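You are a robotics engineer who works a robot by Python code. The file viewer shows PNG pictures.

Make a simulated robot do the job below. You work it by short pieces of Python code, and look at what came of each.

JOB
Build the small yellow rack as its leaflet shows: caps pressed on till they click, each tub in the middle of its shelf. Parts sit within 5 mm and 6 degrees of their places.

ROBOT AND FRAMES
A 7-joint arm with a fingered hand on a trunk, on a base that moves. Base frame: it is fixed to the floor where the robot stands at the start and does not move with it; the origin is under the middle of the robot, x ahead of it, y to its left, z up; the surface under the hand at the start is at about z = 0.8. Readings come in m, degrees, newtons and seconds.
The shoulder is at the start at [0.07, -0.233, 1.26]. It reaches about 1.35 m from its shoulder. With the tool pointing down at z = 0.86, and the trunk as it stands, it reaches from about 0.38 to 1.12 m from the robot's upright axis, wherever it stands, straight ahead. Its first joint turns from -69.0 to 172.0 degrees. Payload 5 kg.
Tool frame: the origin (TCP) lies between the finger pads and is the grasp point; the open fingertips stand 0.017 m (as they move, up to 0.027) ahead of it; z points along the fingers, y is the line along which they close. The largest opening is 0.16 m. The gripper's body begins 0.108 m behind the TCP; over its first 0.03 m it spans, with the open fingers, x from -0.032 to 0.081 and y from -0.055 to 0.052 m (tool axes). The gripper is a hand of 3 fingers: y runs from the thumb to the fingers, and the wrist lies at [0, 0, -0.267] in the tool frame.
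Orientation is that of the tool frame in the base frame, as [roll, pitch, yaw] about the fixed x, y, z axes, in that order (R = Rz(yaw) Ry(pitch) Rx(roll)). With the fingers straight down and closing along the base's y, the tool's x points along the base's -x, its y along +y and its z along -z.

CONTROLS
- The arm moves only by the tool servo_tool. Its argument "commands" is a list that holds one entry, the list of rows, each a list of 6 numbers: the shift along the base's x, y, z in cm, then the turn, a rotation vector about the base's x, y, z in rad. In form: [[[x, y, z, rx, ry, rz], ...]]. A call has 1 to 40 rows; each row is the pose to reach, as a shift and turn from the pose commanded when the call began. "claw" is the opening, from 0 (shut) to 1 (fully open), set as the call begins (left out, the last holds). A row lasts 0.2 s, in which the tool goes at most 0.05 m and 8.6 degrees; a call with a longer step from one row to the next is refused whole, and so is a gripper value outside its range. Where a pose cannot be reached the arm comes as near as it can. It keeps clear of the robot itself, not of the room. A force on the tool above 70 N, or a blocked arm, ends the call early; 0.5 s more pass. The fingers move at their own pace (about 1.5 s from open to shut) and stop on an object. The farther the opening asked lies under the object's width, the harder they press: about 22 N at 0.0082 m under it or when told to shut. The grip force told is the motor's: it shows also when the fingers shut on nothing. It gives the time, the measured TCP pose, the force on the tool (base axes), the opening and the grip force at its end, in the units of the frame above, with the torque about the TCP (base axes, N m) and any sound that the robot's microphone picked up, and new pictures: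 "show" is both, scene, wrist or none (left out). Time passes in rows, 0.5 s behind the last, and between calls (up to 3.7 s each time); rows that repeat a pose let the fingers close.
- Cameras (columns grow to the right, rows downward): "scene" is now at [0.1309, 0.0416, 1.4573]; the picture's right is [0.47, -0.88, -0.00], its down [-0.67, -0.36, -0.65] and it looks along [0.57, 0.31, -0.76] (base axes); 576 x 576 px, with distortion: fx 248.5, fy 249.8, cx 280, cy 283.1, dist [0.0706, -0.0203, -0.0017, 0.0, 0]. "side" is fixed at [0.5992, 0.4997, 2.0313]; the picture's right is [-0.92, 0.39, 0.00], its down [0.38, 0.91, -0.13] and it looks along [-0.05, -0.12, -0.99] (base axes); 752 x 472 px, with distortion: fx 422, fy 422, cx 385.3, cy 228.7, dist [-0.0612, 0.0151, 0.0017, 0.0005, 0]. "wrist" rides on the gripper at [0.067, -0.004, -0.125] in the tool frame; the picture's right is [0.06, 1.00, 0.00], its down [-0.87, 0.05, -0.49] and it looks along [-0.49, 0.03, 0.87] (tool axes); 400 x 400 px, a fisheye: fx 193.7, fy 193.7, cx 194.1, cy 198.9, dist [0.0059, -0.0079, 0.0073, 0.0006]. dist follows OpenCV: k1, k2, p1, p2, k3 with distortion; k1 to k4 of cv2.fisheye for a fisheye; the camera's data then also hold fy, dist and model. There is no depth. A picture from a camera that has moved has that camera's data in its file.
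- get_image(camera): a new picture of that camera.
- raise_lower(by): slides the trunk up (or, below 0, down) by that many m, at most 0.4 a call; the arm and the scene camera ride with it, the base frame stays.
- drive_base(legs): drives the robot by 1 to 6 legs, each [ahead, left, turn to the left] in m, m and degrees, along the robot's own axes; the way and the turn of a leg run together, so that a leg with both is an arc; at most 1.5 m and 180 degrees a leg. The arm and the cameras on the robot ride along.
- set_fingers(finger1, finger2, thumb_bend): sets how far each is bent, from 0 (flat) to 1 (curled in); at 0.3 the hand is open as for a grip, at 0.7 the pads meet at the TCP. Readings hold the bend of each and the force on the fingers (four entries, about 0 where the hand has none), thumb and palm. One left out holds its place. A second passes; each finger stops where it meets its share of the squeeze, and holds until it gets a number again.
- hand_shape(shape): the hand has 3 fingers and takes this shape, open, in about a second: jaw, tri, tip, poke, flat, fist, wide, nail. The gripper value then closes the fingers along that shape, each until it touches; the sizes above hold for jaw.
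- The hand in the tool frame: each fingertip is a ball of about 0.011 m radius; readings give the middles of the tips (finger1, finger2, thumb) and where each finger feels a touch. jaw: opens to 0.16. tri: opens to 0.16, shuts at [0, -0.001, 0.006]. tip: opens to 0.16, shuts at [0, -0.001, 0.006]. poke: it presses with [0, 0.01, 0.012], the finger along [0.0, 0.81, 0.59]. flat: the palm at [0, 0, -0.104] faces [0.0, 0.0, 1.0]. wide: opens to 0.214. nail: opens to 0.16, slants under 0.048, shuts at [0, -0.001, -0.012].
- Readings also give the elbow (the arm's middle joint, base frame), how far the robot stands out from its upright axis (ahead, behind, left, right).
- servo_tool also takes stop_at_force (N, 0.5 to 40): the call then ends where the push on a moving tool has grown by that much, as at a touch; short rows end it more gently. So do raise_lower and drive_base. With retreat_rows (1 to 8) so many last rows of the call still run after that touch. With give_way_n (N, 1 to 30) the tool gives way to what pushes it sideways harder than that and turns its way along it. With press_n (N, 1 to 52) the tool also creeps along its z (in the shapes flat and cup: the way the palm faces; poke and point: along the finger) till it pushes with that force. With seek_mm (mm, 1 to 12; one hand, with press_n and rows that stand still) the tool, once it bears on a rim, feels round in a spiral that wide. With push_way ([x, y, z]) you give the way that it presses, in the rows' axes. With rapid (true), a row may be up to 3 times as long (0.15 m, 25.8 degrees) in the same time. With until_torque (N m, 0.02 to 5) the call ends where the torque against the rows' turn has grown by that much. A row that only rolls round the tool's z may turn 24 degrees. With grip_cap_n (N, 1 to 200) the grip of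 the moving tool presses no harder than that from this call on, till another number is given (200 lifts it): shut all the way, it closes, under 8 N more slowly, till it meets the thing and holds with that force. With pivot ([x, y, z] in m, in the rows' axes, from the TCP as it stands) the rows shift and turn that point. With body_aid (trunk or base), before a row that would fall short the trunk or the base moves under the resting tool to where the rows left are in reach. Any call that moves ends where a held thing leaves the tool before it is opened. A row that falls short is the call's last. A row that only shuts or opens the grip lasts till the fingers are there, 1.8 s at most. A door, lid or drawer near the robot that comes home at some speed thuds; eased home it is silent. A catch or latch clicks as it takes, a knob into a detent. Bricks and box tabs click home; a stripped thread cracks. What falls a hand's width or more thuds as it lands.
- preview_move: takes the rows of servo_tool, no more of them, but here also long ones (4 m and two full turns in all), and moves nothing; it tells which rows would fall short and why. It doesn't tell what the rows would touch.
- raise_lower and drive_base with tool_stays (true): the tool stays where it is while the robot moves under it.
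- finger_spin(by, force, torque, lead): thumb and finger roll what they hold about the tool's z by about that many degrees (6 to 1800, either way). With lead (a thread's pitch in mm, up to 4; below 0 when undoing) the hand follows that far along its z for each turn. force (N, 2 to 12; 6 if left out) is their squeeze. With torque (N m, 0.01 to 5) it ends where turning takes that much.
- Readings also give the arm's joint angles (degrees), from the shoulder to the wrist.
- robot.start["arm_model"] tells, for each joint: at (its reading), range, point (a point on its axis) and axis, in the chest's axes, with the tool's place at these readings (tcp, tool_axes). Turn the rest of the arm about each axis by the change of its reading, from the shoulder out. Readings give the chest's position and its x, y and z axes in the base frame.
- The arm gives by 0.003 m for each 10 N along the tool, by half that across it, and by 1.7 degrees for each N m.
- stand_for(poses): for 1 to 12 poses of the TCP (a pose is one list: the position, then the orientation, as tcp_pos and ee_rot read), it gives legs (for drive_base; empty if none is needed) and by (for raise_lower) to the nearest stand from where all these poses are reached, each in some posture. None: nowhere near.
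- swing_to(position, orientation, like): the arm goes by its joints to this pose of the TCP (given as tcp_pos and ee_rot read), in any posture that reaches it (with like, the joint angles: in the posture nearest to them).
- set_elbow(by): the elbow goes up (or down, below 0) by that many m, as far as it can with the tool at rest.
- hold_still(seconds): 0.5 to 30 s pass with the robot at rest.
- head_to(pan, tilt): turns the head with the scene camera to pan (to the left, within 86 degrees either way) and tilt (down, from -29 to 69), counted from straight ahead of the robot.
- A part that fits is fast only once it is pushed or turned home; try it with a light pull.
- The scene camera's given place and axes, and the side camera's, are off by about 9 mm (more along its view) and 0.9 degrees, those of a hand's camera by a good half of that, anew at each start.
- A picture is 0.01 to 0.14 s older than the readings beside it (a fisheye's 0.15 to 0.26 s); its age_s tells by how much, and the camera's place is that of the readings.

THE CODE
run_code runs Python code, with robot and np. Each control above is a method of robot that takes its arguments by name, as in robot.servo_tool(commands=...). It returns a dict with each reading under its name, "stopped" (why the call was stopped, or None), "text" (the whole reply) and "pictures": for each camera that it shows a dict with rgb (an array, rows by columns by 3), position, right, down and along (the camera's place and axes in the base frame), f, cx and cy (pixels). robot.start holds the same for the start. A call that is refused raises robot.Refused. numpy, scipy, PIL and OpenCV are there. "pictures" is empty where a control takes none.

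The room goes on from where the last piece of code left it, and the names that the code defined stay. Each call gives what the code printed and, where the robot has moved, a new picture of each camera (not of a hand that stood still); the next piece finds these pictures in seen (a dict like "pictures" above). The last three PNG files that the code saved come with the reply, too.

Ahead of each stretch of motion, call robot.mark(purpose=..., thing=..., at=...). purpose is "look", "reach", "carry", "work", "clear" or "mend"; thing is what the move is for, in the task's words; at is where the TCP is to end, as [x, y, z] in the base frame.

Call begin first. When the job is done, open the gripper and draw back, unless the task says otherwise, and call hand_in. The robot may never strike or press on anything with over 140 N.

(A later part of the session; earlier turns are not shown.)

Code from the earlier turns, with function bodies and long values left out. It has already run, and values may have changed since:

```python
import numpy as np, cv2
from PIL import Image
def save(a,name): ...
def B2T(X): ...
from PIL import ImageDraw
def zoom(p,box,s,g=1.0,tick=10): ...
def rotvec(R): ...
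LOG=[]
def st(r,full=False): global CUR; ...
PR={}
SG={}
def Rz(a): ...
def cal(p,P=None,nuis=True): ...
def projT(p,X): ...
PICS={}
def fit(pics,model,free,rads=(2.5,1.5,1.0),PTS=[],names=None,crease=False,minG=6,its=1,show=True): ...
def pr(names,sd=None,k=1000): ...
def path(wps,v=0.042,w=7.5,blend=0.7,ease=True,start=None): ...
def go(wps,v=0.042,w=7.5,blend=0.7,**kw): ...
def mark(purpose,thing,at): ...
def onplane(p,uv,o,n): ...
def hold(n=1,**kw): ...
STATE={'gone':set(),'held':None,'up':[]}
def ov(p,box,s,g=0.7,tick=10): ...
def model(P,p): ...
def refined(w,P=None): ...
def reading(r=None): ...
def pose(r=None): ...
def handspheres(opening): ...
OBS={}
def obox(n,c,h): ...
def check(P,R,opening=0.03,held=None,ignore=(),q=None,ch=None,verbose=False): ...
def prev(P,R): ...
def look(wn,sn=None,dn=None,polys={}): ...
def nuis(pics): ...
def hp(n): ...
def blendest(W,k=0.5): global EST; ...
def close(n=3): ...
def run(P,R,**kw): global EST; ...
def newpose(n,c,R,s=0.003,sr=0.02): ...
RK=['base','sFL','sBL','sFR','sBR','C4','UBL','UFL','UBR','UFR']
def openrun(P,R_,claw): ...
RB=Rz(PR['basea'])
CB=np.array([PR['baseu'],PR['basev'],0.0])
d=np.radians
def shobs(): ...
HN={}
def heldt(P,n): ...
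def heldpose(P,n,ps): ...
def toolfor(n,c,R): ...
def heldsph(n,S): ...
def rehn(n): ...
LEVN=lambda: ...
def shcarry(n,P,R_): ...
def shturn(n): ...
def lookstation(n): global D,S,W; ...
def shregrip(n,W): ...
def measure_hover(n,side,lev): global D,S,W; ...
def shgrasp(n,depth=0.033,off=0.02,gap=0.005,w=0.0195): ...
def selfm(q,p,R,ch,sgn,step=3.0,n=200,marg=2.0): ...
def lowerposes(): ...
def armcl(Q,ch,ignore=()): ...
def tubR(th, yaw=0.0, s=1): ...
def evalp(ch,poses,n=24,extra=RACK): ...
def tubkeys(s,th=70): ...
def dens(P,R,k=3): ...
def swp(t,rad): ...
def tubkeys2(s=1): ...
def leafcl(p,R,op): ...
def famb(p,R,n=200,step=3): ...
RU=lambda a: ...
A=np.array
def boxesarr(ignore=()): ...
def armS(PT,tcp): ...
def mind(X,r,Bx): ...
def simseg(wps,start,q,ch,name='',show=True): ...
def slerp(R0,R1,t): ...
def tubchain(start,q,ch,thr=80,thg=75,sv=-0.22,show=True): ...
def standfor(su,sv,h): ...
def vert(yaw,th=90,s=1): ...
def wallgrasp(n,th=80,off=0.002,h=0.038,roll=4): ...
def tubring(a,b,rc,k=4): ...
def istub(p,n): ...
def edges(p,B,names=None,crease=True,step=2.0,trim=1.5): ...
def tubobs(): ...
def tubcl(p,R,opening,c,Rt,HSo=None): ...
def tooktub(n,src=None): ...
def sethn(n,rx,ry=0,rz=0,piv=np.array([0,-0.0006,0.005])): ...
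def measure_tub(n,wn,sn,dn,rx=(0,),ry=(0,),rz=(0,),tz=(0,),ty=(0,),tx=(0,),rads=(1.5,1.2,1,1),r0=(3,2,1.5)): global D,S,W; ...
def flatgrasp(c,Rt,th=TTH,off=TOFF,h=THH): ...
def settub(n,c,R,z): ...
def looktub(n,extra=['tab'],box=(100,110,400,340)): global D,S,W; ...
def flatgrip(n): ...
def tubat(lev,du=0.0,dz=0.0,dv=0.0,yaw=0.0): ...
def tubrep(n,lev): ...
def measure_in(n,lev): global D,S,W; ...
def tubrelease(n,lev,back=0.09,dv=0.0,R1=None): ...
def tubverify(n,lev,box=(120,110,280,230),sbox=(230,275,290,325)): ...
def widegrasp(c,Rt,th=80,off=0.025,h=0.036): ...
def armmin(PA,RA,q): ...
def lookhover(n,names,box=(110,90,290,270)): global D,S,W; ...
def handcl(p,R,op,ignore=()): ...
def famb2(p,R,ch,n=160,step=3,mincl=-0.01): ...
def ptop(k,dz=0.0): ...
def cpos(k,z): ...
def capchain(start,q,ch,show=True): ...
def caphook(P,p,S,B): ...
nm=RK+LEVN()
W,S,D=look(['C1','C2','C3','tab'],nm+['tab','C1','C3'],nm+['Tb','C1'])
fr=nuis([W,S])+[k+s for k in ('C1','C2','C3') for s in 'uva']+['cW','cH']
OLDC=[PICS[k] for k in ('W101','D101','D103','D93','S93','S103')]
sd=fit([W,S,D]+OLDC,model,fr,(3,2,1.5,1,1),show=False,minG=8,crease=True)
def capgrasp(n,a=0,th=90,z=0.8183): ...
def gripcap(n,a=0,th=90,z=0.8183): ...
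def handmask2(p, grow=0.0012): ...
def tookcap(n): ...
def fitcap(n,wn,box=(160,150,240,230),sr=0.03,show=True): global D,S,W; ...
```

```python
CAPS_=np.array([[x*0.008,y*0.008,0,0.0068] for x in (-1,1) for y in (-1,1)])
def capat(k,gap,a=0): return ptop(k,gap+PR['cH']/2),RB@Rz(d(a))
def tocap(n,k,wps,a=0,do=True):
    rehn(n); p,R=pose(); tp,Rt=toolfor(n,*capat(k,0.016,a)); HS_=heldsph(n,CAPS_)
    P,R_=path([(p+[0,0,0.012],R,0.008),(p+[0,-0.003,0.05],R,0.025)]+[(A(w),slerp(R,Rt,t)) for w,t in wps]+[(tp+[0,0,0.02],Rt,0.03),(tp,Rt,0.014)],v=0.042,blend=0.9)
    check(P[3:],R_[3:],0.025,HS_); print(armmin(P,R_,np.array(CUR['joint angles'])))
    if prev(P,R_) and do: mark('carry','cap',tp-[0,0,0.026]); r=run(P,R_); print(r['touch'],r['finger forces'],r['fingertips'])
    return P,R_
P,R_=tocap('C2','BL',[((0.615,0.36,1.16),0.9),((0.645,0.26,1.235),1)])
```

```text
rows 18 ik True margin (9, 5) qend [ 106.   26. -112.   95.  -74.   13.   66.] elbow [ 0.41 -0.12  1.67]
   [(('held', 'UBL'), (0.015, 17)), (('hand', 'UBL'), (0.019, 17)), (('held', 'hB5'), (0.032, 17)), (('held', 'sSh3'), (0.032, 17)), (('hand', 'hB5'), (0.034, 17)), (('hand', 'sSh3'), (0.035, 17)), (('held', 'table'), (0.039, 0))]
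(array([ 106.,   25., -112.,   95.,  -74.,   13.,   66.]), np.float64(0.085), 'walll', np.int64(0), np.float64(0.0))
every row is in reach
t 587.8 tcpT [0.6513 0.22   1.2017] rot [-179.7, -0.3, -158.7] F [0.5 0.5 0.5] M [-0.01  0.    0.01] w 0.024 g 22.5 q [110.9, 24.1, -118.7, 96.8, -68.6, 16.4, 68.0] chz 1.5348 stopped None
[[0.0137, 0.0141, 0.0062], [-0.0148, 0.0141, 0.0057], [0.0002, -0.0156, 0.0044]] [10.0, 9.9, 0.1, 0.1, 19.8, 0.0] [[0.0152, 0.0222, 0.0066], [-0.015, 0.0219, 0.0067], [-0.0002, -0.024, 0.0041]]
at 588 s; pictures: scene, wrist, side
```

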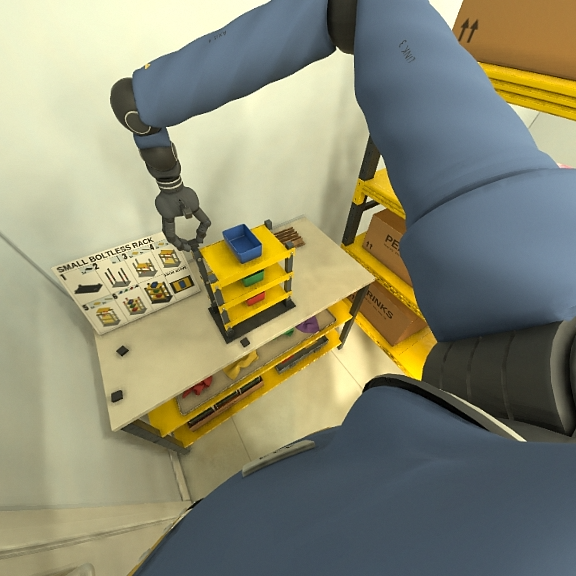

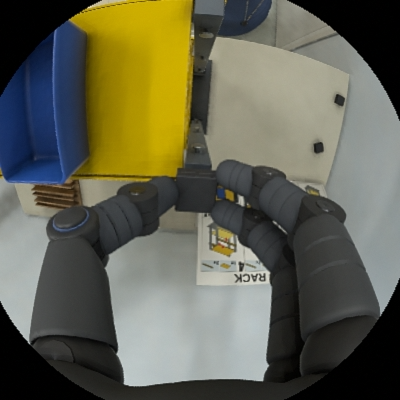

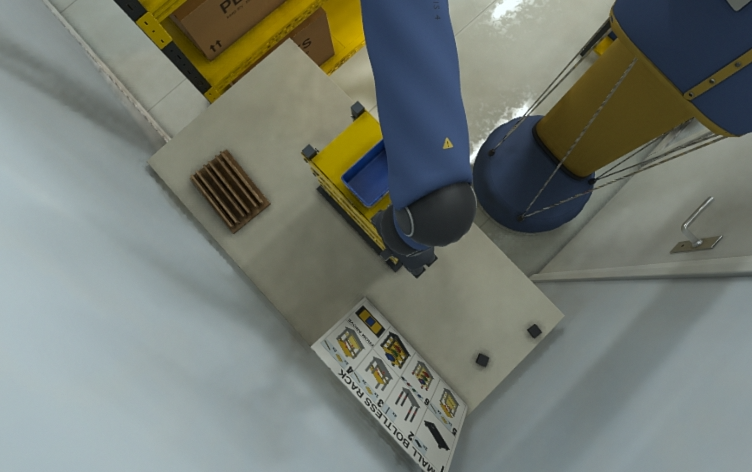

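```python
def posttop(k):
    B=model(PR,W); c,R,h=B['U'+k]; return c+R[:,2]*h[2],R
def overpost(n,k,box=(160,130,240,225)):
    global W,S,D
    nm=RK+LEVN(); W,S,D=look(nm+['Sh3'],nm+['tab'],nm); handmask2(W); sethn(n,0)
    for i in range(3): SG[f"{W['id']}_{i}"]=(0,0.0015); SG[f'{n}h{i}']=(0,0.0005); SG[f'{n}h{i+3}']=(0,0.015)
    fit([W,S],model,nuis([W,S]),(3,2,1.5),show=False,minG=10,crease=True); W['names']=W['names']+['H']
    for s in ('tu','tv'): SG[k+s]=(PR[k+s],0.004)
    fr=nuis([W,S])+hp(n)+[k+'tu',k+'tv']; sd=fit([W,S,D],model,fr,(1.5,1.2,1,1),show=False,minG=5,crease=True); pr(fr,sd)
    c,R=heldpose(PR,n,refined(W)); t,Rp=posttop(k); print('tool',refined(W)[0].round(4),'rd',reading()[0].round(4),'est',pose()[0].round(4)); print('post top',t.round(4),'nominal',ptop(k).round(4)); print('cap-post mm',((c-t-[0,0,PR['cH']/2])*1000).round(1),'rot',np.degrees(rotvec(R@Rp.T)).round(1))
    save(ov(W,box,10,0.5),'a.png'); save(zoom(W,box,10,0.5),'b.png')
rehn('C2'); overpost('C2','BL')
```

```text
W106_0=-0.2±0.2  W106_1=-0.6±0.3  W106_2=1.2±0.3  W106_3=-0.1±1.3  W106_4=-0.2±0.8  W106_5=0.4±1.0  S106_0=-0.0±0.4  S106_1=0.2±0.4  S106_2=0.1±0.4  S106_3=0.1±0.4  S106_4=0.1±0.4  S106_5=-0.7±0.6  C2h0=-0.2±0.3  C2h1=0.1±0.2  C2h2=-0.1±0.4  C2h3=-0.5±13.8  C2h4=-0.6±14.1  C2h5=4.9±10.2  BLtu=-4.3±0.8  BLtv=0.9±1.5
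tool [0.6524 0.2201 1.2007] rd [0.6513 0.22   1.2017] est [0.6506 0.2213 1.2014]
post top [0.6509 0.2218 1.1668] nominal [0.6509 0.2217 1.1675]
cap-post mm [ 2.1 -1.2 16.1] rot [-0.1  0.2 -0.4]
at 588 s; pictures: a.png, b.png
```

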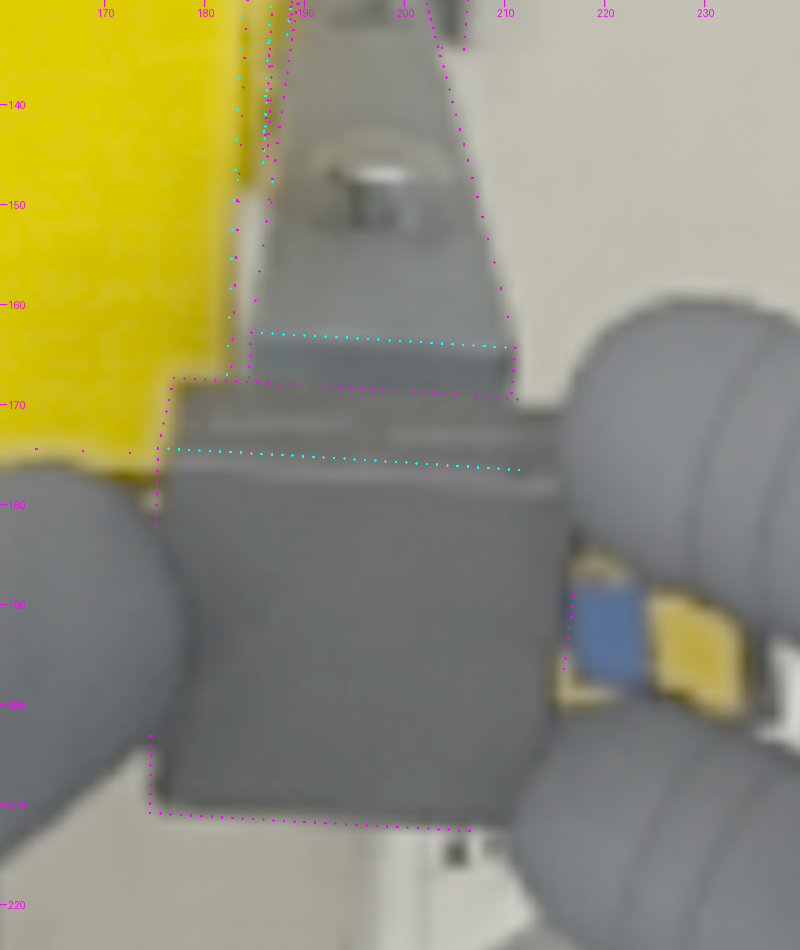

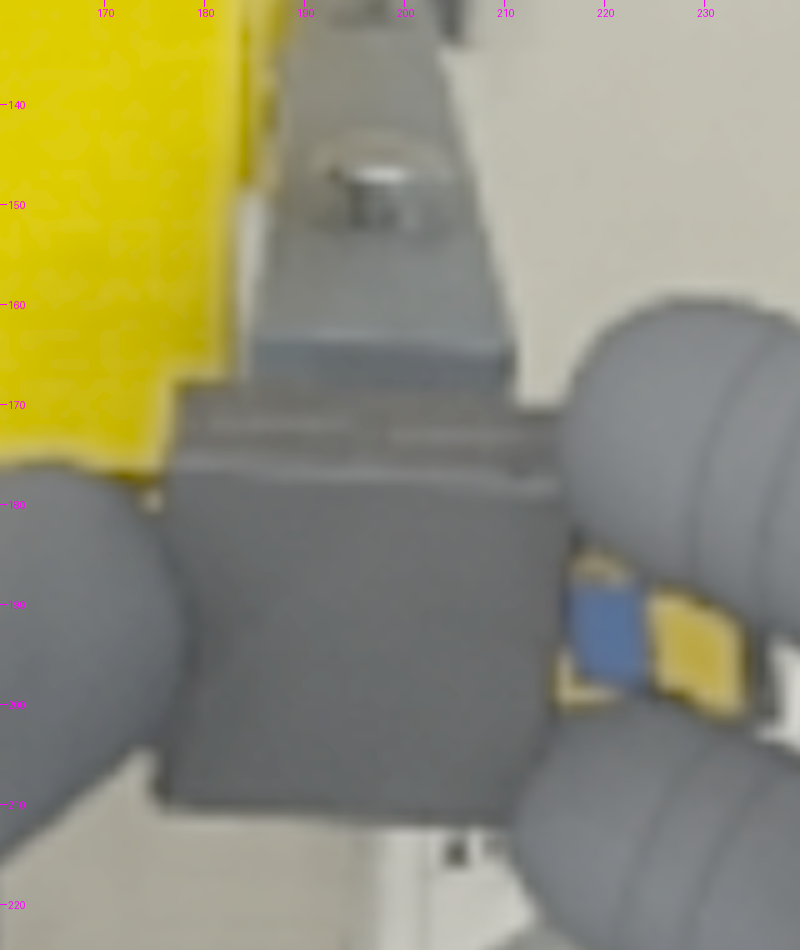

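```python
def capdown(n,k,gap,a=0,v=0.006):
    blendest(W,1.0); t,Rp=posttop(k); tp,Rt=toolfor(n,t+[0,0,gap+PR['cH']/2],Rz(np.arctan2(Rp[1,0],Rp[0,0])+d(a))); p,R=pose(); print(((tp-p)*1000).round(1),np.degrees(rotvec(Rt@R.T)).round(1))
    mark('carry','cap',tp-[0,0,gap+0.01]); return go([(tp,Rt,v)])
r=capdown('C2','BL',0.003)
```

```text
[ -2.1   1.2 -13.1] [ 0.3 -0.2  0.4]
t 589.1 tcpT [0.649  0.221  1.1895] rot [179.9, -0.1, -158.2] F [ 0.5 -0.3  0.9] M [-0.    0.02  0.01] w 0.024 g 21.9 q [109.9, 24.4, -118.6, 97.3, -67.7, 15.2, 67.9] chz 1.5348 stopped None
at 589 s; pictures: scene, wrist, side
```

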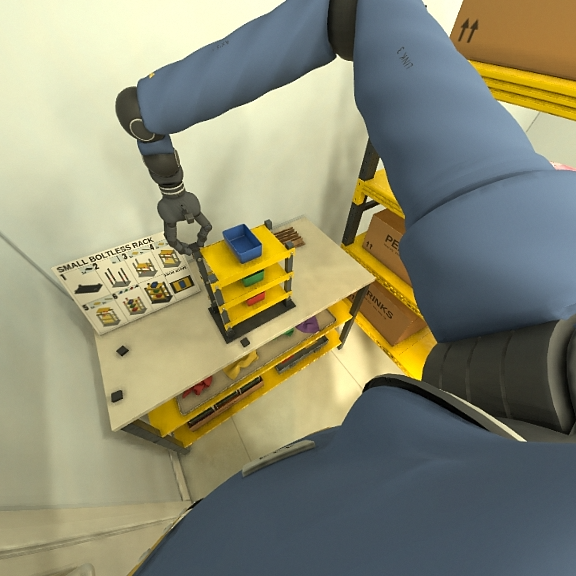

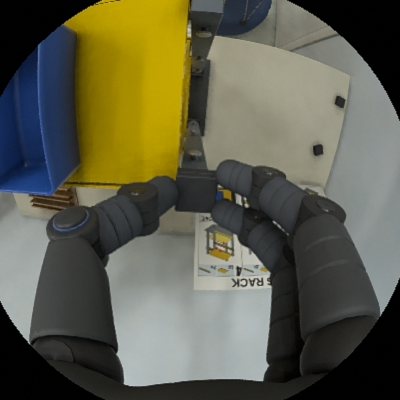

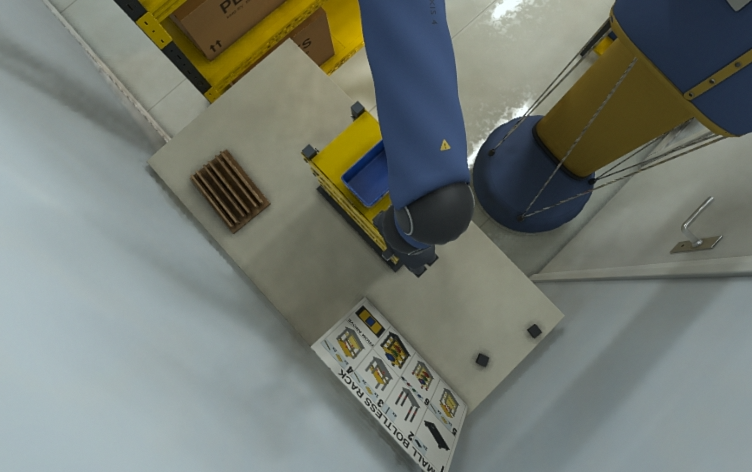

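```python
rehn('C2'); overpost('C2','BL')
```

```text
W107_0=-0.3±0.2  W107_1=0.7±0.3  W107_2=-0.2±0.3  W107_3=-0.3±1.3  W107_4=0.5±0.8  W107_5=1.0±1.0  S107_0=0.0±0.4  S107_1=0.1±0.4  S107_2=0.0±0.4  S107_3=0.2±0.4  S107_4=0.2±0.4  S107_5=-0.5±0.6  C2h0=-0.0±0.3  C2h1=0.0±0.2  C2h2=-0.0±0.4  C2h3=0.4±13.6  C2h4=0.8±14.1  C2h5=4.1±9.6  BLtu=-4.4±0.8  BLtv=-1.0±2.5
tool [0.6489 0.2229 1.1892] rd [0.649  0.221  1.1895] est [0.6503 0.2213 1.1877]
post top [0.6502 0.2218 1.1668] nominal [0.6509 0.2217 1.1675]
cap-post mm [-0.7  1.6  4.6] rot [ 0.4  0.1 -0.1]
at 589 s; pictures: a.png, b.png
```

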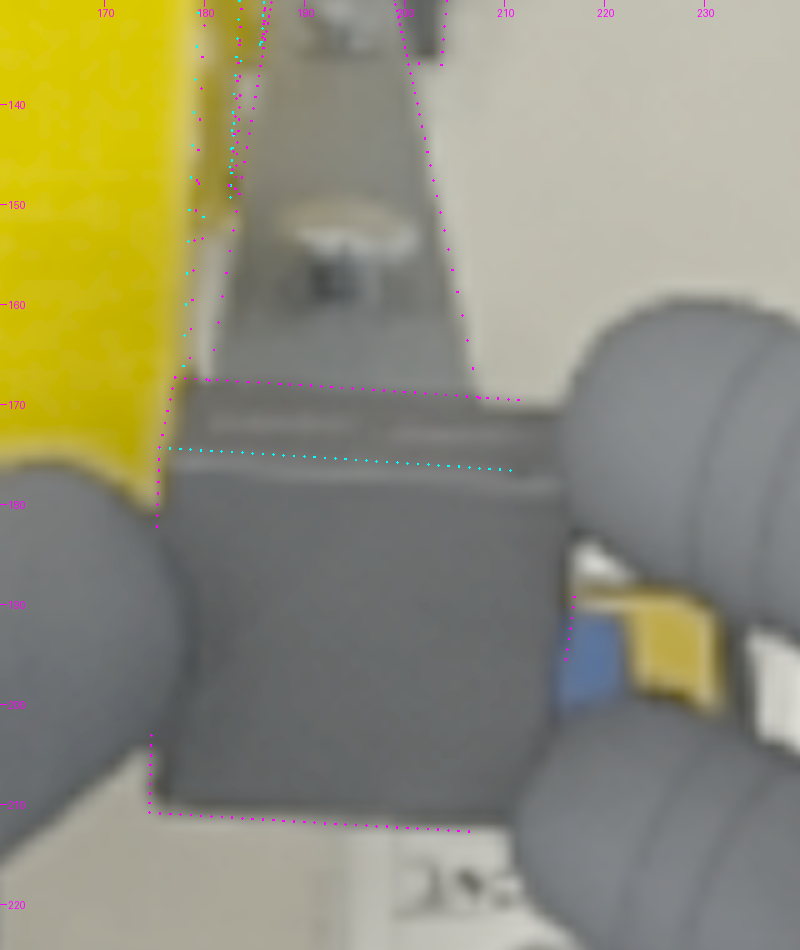

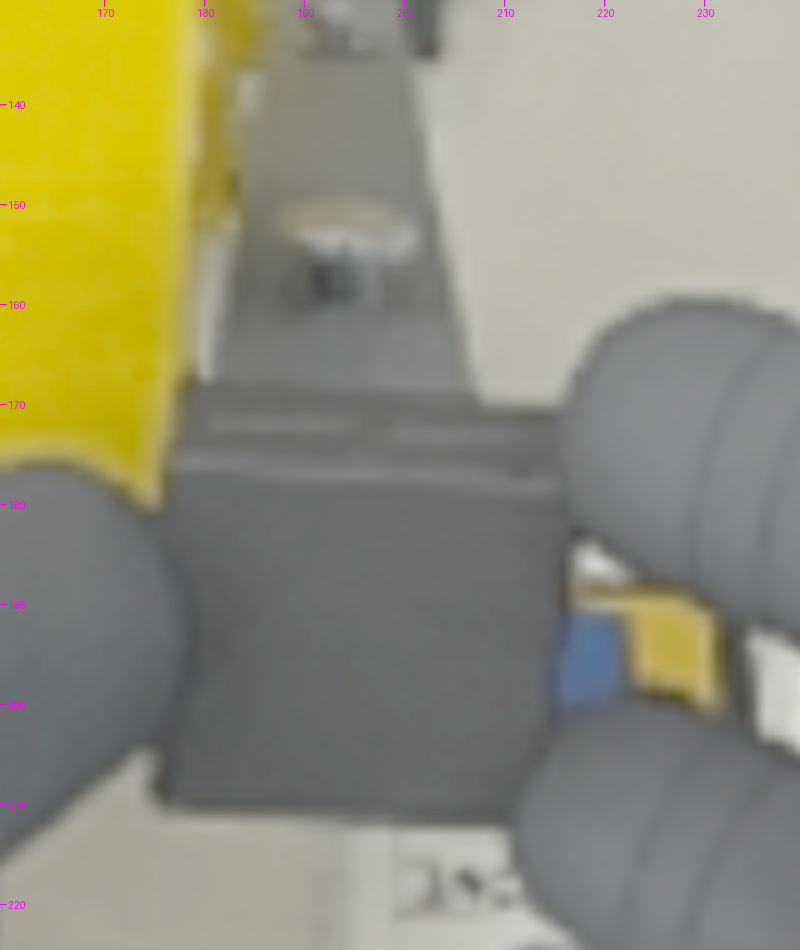

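```python
def capon(n,k,a=0,kk=0.85,F=6):
    blendest(W,1.0); t,Rp=posttop(k); p,R=pose(); c,_=heldpose(PR,n,(p,R)); dl=t+[0,0,PR['cH']/2]-c; z0=p[2]+dl[2]; r0=reading()[0][2]+dl[2]
    a1=p+[dl[0]*kk,dl[1]*kk,dl[2]+0.001]; mark('work','cap',a1-[0,0,0.011])
    r=go([(a1,R,0.003),(a1-[0,0,0.0135],R,0.003)],blend=0,stop_at_force=F); print('depth mm',round((r0-reading()[0][2])*1000,1),r['touch'],r['finger forces']); return r,r0
r,Z0=capon('C2','BL')
```

```text
t 590.9 tcpT [0.649  0.2197 1.1785] rot [179.8, -0.1, -158.2] F [0.9 0.5 1.9] M [0.05 0.01 0.04] w 0.0242 g 21.5 q [109.5, 24.3, -119.3, 97.1, -66.9, 14.8, 67.8] chz 1.5335 stopped stopped in row 6: the force on the tool changed by as much as was asked; the commanded pose now lies on the row's line, as far along as the tool got
   heard snap
   >> heard: snap
depth mm 6.4 [[0.013, 0.0146, 0.0055], [-0.015, 0.0144, 0.0064], [-0.0005, -0.0154, 0.0035]] [11.0, 10.6, 0.1, 0.0, 21.0, 0.0]
at 591 s; pictures: scene, wrist, side
```

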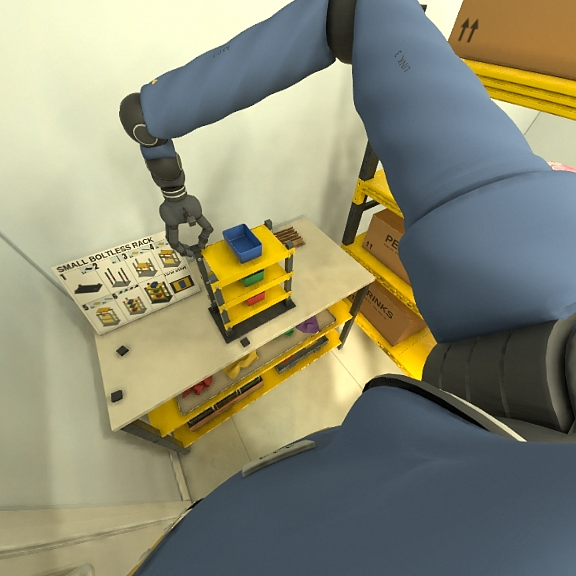

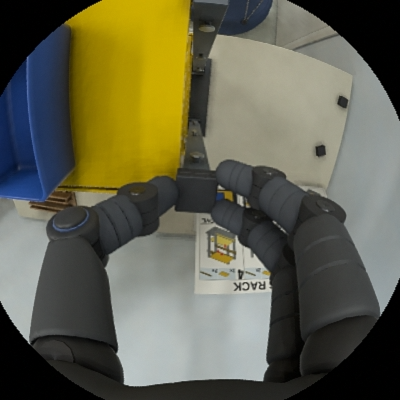

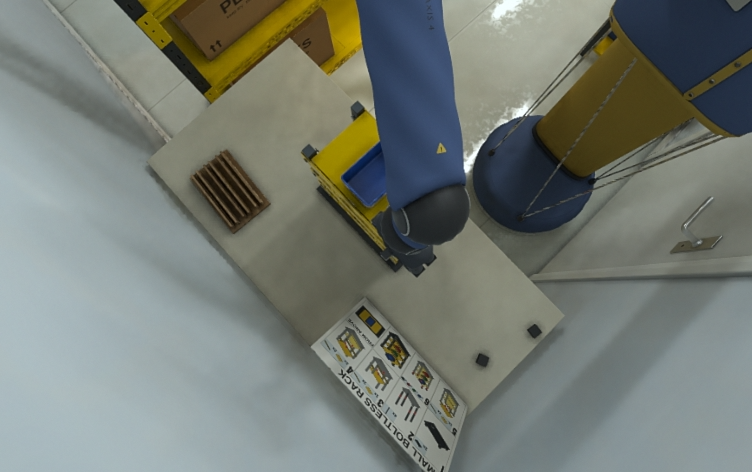

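```python
print(r['text'][:1200]); print([(l['time_s'],l['heard'],B2T(A(l['tcp_pos'])).round(3)) for l in LOG if 'heard' in l])
rehn('C2'); overpost('C2','BL')
```

```text
time_s: 590.9
tcp_pos: [0.5287, 0.4359, 1.1785]
ee_rot: [179.8, -0.1, -158.2]
wrist_force: [0.7, 0.8, 1.9]
torque: [0.04, 0.03, 0.04]
width: 0.0242
grip_force: 21.5
shape: jaw
bend: [0.65, 0.65, 0.64]
finger forces: [11.0, 10.6, 0.1, 0.0, 21.0, 0.0]
fingertips: [[0.0152, 0.0222, 0.0066], [-0.015, 0.0219, 0.0067], [-0.0002, -0.024, 0.0041]]
touch: [[0.013, 0.0146, 0.0055], [-0.015, 0.0144, 0.0064], [-0.0005, -0.0154, 0.0035]]
joint angles: [109.5, 24.3, -119.3, 97.1, -66.9, 14.8, 67.8]
elbow: [0.4138, 0.0459, 1.6928]
joints allow a turn about the tool's z of: [110.0, -250.0]
trunk travel left (down, up): [-0.924, 0.016]
robot x, y, heading: [-0.264, 0.2785, 18.2]
stands out: [0.859, 0.28, 0.28, 0.534]
chest position: [-0.2554, 0.2778, 1.5335]
chest axes: [[0.9491, 0.3149, -0.0052], [-0.3149, 0.9491, 0.003], [0.0059, -0.0012, 1.0]]
head pan, tilt: [-29.9, 50.0]
heard: snap
stopped in row 6: the force on the tool changed by as much as was asked; the commanded pose now lies on the row's line, as far along as the tool got
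[(590.9, 'snap', array([0.649, 0.22 , 1.178]))]
W108_0=0.8±0.2  W108_1=-1.7±0.3  W108_2=0.6±0.5  W108_3=0.1±1.4  W108_4=-1.4±0.8  W108_5=-0.3±1.0  S108_0=-0.1±0.4  S108_1=0.2±0.4  S108_2=0.1±0.4  S108_3=0.2±0.5  S108_4=0.1±0.4  S108_5=-0.7±0.6  C2h0=-0.1±0.3  C2h1=0.0±0.2  C2h2=-0.1±0.4  C2h3=1.5±13.7  C2h4=1.0±13.9  C2h5=1.1±9.9  BLtu=-4.4±0.8  BLtv=-3.7±2.5
tool [0.6493 0.2212 1.176 ] rd [0.649  0.2197 1.1785] est [0.649  0.2197 1.1785]
post top [0.6492 0.2218 1.1668] nominal [0.6509 0.2217 1.1675]
cap-post mm [ 0.7 -0.1 -8.5] rot [ 0.4  0.3 -0.2]
at 591 s; pictures: a.png, b.png
```

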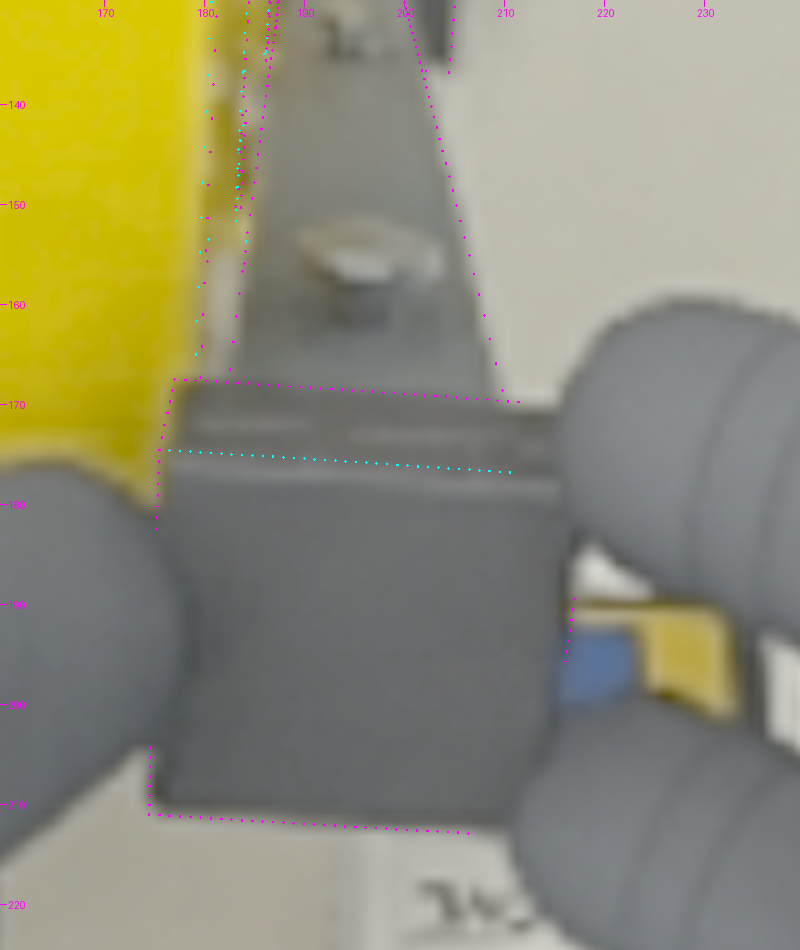

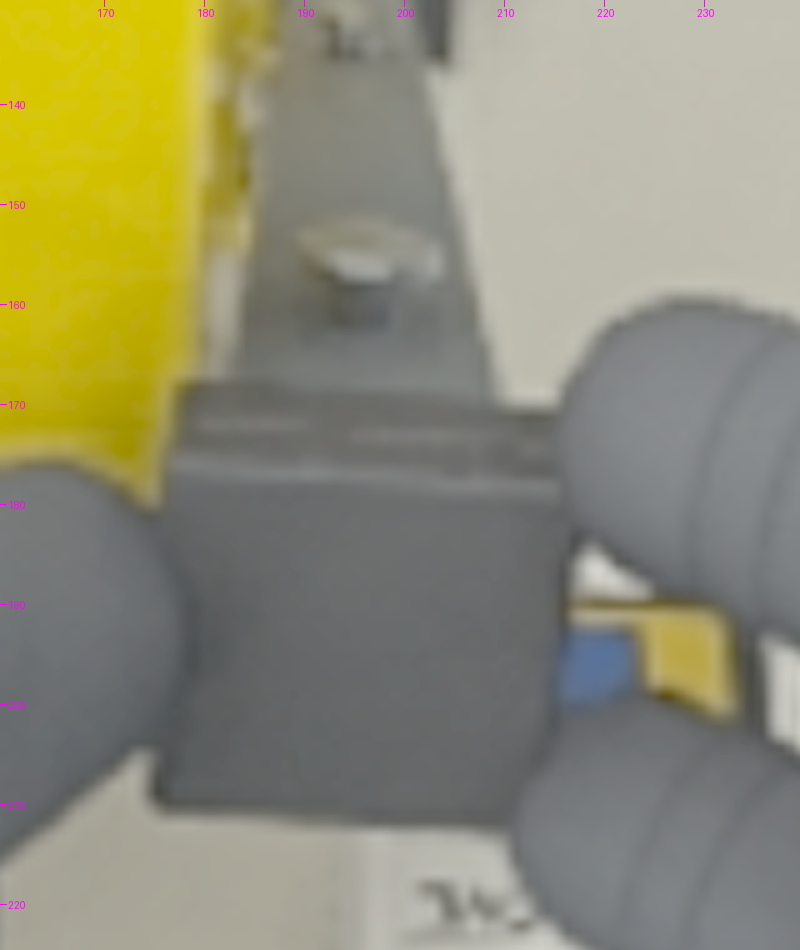

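```python
import inspect
print(STATE, Z0, CAPS_)
print(pose())
```

```text
{'gone': {'C2', 'P4', 'B1', 'Sh1', 'Tr', 'Sh3', 'Tg', 'B6', 'B2', 'P2', 'Sh2', 'Tb', 'P1', 'B3', 'B4', 'P3', 'B5'}, 'held': 'C2', 'up': ['BL', 'FL', 'BR', 'FR'], 'set': ['B1', 'B2', 'Sh1', 'B3', 'B6', 'Sh2', 'B4', 'B5', 'Sh3', 'Tr', 'Tg', 'Tb']} 1.184937627674463 [[-0.008  -0.008   0.      0.0068]
 [-0.008   0.008   0.      0.0068]
 [ 0.008  -0.008   0.      0.0068]
 [ 0.008   0.008   0.      0.0068]]
(array([0.649 , 0.2197, 1.1785]), array([[-0.9999, -0.0154, -0.0006],
       [-0.0154,  0.9999,  0.0048],
       [ 0.0005,  0.0048, -1.    ]]))
at 591 s; pictures: none, as the robot has not moved
```

```python
p,R=pose(); z1=reading()[0][2]
mark('work','cap',p-[0,0,0.002])
r=go([(p-[0,0,0.005],R,0.0025)],blend=0,stop_at_force=10); print('sank mm',round((z1-reading()[0][2])*1000,1),r['touch'],r['finger forces'],r['fingertips'])
```

```text
t 592.2 tcpT [0.649  0.2201 1.1784] rot [179.8, 0.0, -158.2] F [ 0.2 -0.2  2.7] M [-0.   -0.01  0.05] w 0.0243 g 22.5 q [109.4, 24.3, -119.2, 97.0, -67.0, 14.8, 67.8] chz 1.5334 stopped stopped in row 2: the force on the tool changed by as much as was asked; the commanded pose now lies on the row's line, as far along as the tool got
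sank mm 0.1 [[0.0133, 0.014, 0.0061], [-0.0149, 0.0137, 0.0059], [-0.0007, -0.015, 0.0045]] [11.1, 10.8, 0.1, 0.0, 21.5, 0.0] [[0.0152, 0.0222, 0.0066], [-0.015, 0.0219, 0.0067], [-0.0002, -0.024, 0.0041]]
at 592 s; pictures: scene, wrist, side
```

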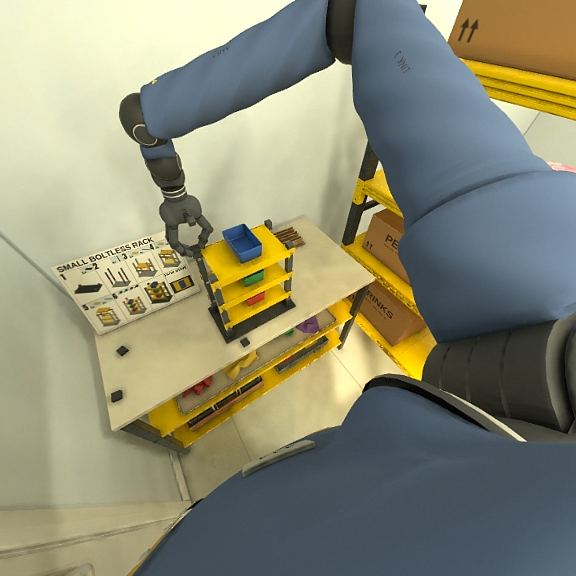

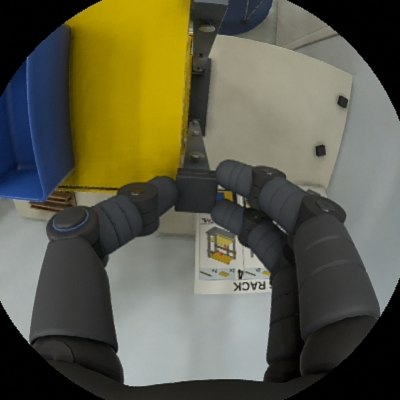

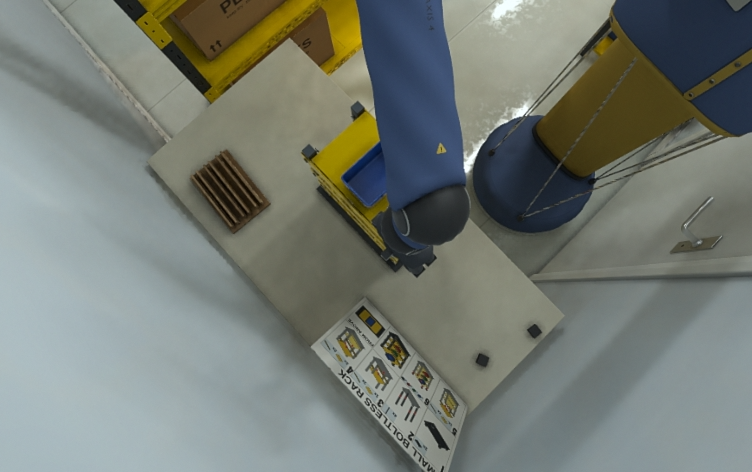

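```python
n='C3'; g,Rg=capgrasp(n,90); p,R=pose(); hv=cpos(n,0.851); hv[:2]=g[:2]
P,R_=path([(p+[0,0,0.02],R,0.014),(p+[0,0.004,0.05],R,0.025),((0.61,0.34,1.20),slerp(R,Rg,0.2)),((0.53,0.55,1.02),slerp(R,Rg,0.85)),(hv+[0,-0.012,0.06],Rg),(hv,Rg,0.022)],v=0.042,blend=0.9)
check(P[3:],R_[3:],0.046); print(armmin(P,R_,np.array(CUR['joint angles']))); prev(P,R_); print(g,Rg.round(2))
```

```text
rows 19 ik True margin (3, 2) qend [  86.  -20. -131.   72.  -51.    8.   11.] elbow [0.44 0.31 1.47]
   [(('arm', 'walll'), (0.014, 18)), (('hand', 'walll'), (0.023, 18)), (('hand', 'C3'), (0.024, 18)), (('hand', 'table'), (0.034, 18)), (('hand', 'UBL'), (0.035, 1)), (('hand', 'sSh3'), (0.051, 0)), (('hand', 'hB5'), (0.052, 0))]
(array([  87.,  -21., -133.,   72.,  -49.,    9.,   12.]), np.float64(0.015), 'walll', np.int64(21), np.float64(0.0))
every row is in reach
[0.5034 0.6444 0.8183] [[-0.12 -0.99  0.  ]
 [-0.99  0.12  0.  ]
 [-0.    0.   -1.  ]]
at 592 s; pictures: scene, wrist, side
```

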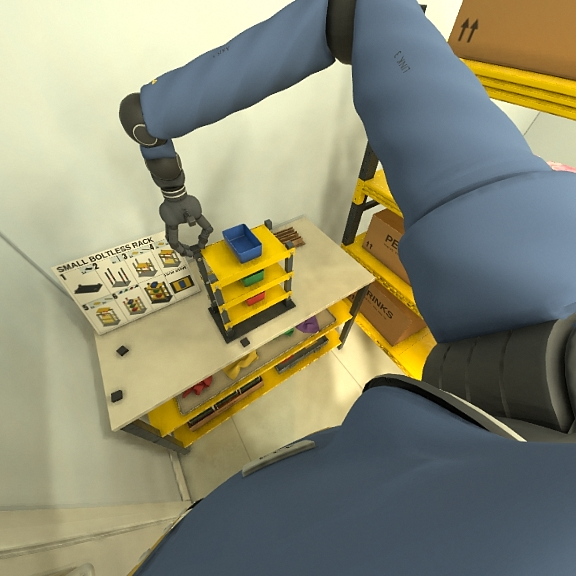

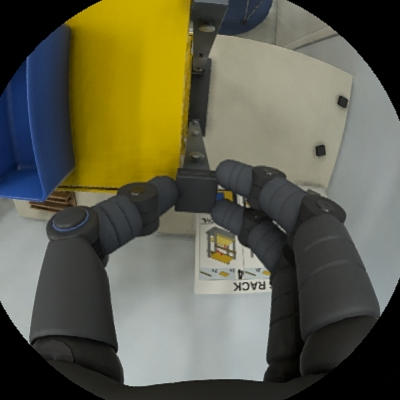

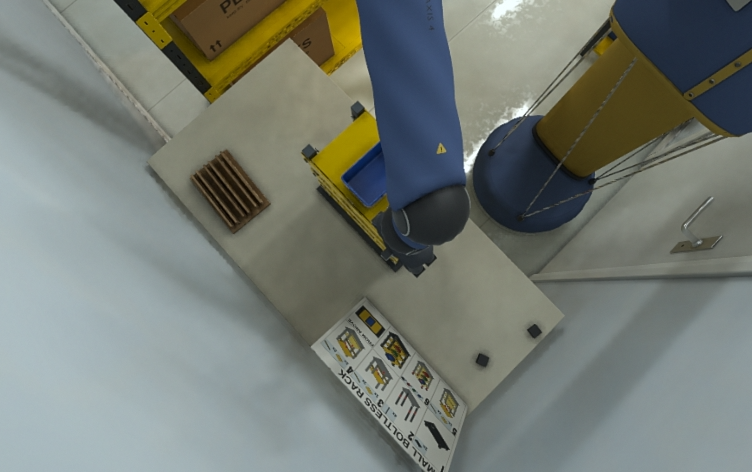

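```python
nm=RK+LEVN(); W,S,D=look(['tab'],nm+['tab'],nm+['tab']); fit([S,D],model,nuis([S,D]),(3,2,1.5),show=False,minG=10,crease=True)
def drawl(p,box,s,lines,g=0.8):
    im=Image.fromarray(zoom(p,box,s,g,tick=20)); dr=ImageDraw.Draw(im)
    for (a,b,c) in lines:
        X=np.linspace(A(a,float),A(b,float),40); uv=projT(p,X,PR) if 'P' in inspect.signature(projT).parameters else projT(p,X)
        uv=A(uv[0] if isinstance(uv,tuple) else uv)
        for x,y in uv[:,:2]:
            X_=(x-box[0]+0.5)*s-0.5;Y_=(y-box[1]+0.5)*s-0.5; dr.ellipse((X_-1,Y_-1,X_+1,Y_+1),fill=c)
    return np.array(im)
save(zoom(S,(60,380,260,576),5,0.8,tick=20),'a.png'); save(zoom(D,(440,150,752,400),3.5,0.7,tick=20),'b.png')
```

```text
at 592 s; pictures: a.png, b.png
```

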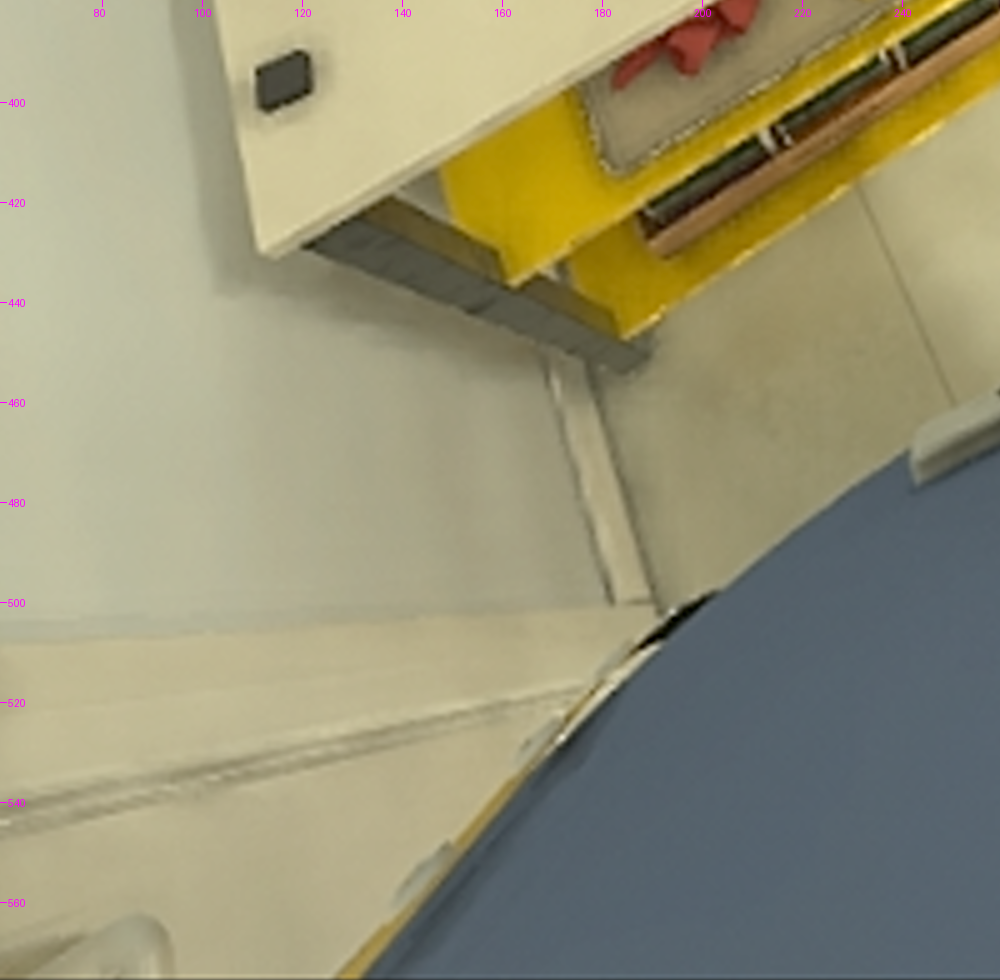

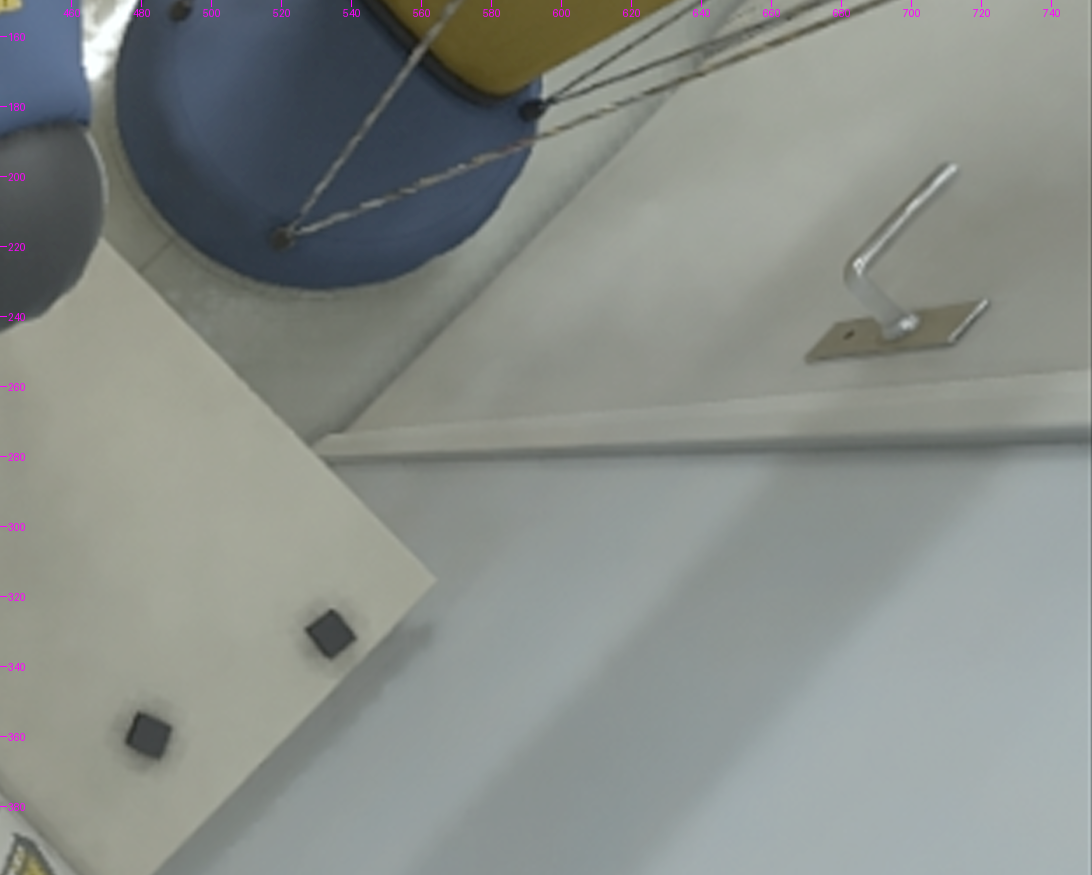

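```python
print(onplane(S,A([[177.5,453],[184,476],[190.5,499],[191,502]]),[0,0,0],[0,0,1]).round(3))
print('skirt top if z=.08',onplane(S,A([[168.6,451],[181.5,499]]),[0,0,0.08],[0,0,1]).round(3))
print('table corner',onplane(S,A([[112,430.5]]),[0,0,0.8],[0,0,1]).round(3),onplane(D,A([[564.3,315]]),[0,0,0.8],[0,0,1]).round(3))
print('door foot',onplane(D,A([[537,273],[580,230],[628,181]]),[0,0,0],[0,0,1]).round(3))
```

```text
[[0.446 0.703 0.   ]
 [0.327 0.703 0.   ]
 [0.219 0.703 0.   ]
 [0.206 0.704 0.   ]]
skirt top if z=.08 [[0.459 0.722 0.08 ]
 [0.232 0.722 0.08 ]]
table corner [[0.404 0.676 0.8  ]] [[0.406 0.676 0.8  ]]
door foot [[ 0.148  0.718  0.   ]
 [-0.16   0.718  0.   ]
 [-0.524  0.717  0.   ]]
at 592 s; pictures: none, as the robot has not moved
```

```python
t,Rp=posttop('BL'); newpose('C2s',t+[0,0,PR['cH']/2-0.0085],RB); STATE['held']=None; STATE['set'].append('C2'); obox('cBL',ptop('BL',-0.002),(0.016,0.016,0.007))
mark('clear','cap',p+[0,0,0.05])
r=openrun(P[:4],R_[:4],0.29) if False else None
print(P[:6].round(3))
r=hold(1,claw=0.29)
mark('reach','cap',hv)
r=run(P,R_)
```

```text
[[0.649 0.22  1.18 ]
 [0.649 0.22  1.189]
 [0.649 0.222 1.204]
 [0.646 0.233 1.218]
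 [0.637 0.261 1.219]
 [0.624 0.297 1.21 ]]
t 593.4 tcpT [0.6475 0.2203 1.1771] rot [179.9, 0.0, -158.2] F [0.3 0.8 0.6] M [0.   0.01 0.  ] w 0.0457 g 0.0 q [109.3, 24.4, -119.2, 97.2, -67.0, 14.6, 67.9] chz 1.5335 stopped None
   mean force [0.02, 0.02, 1.86]
t 598.7 tcpT [0.5014 0.6443 0.8508] rot [-180.0, 0.2, -75.8] F [-0.1 -0.1  0.4] M [-0.03 -0.02 -0.01] w 0.0463 g 0.0 q [78.1, -14.3, -117.4, 70.7, -63.2, -3.4, 1.3] chz 1.5342 stopped None
at 599 s; pictures: scene, wrist, side
```

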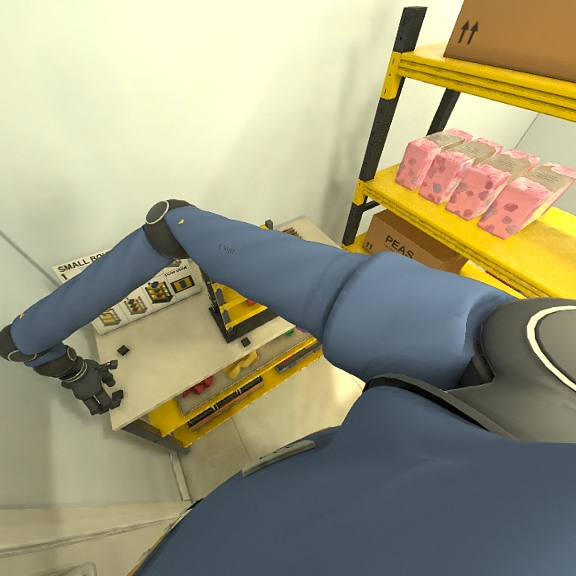

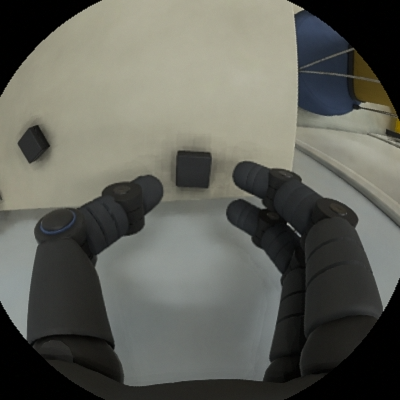

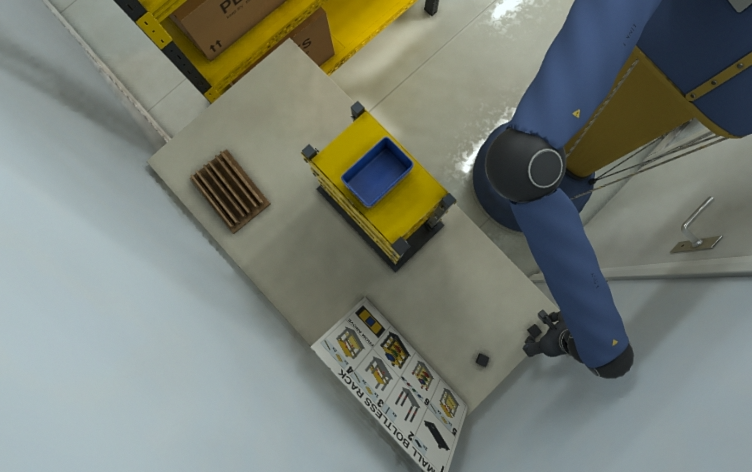

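```python
nm=RK+LEVN(); W,S,D=look(['C3','C1','tab'],['tab','C1'],nm+['tab','C1']); handmask2(W)
for i in range(3): SG[f"{W['id']}_{i}"]=(0,0.0015)
print({k:(round(PR[k],4),SG[k]) for k in ['C3u','C3v','C3a','C1u','C1v','C1a']})
fr=nuis([W,D])+['C3a']; sd=fit([W,D],model,fr,(3,2,1.5,1,1),show=False,minG=8,crease=True); pr(fr,sd)
print('tool',refined(W)[0].round(4),'rd',reading()[0].round(4),'est',pose()[0].round(4))
save(ov(W,(140,130,260,230),8,0.5),'a.png'); save(ov(W,(0,0,400,260),2.5,0.7,tick=50),'b.png'); save(ov(D,(290,90,470,280),5,0.6),'c.png')
```

```text
{'C3u': (np.float64(0.5041), (0.519, 0.02)), 'C3v': (np.float64(0.6444), (0.642, 0.02)), 'C3a': (np.float64(-0.1207), (-0.06981317007977318, 0.05)), 'C1u': (np.float64(0.6688), (0.686, 0.02)), 'C1v': (np.float64(0.5988), (0.597, 0.02)), 'C1a': (np.float64(0.407), (0.3839724354387525, 0.05))}
W110_0=0.2±0.3  W110_1=2.0±0.3  W110_2=1.6±0.3  W110_3=-0.5±1.4  W110_4=-0.0±1.4  W110_5=1.7±0.9  C3a=-109.4±10.7
tool [0.5025 0.6478 0.8508] rd [0.5014 0.6443 0.8508] est [0.5034 0.6444 0.851 ]
at 599 s; pictures: a.png, b.png, c.png
```

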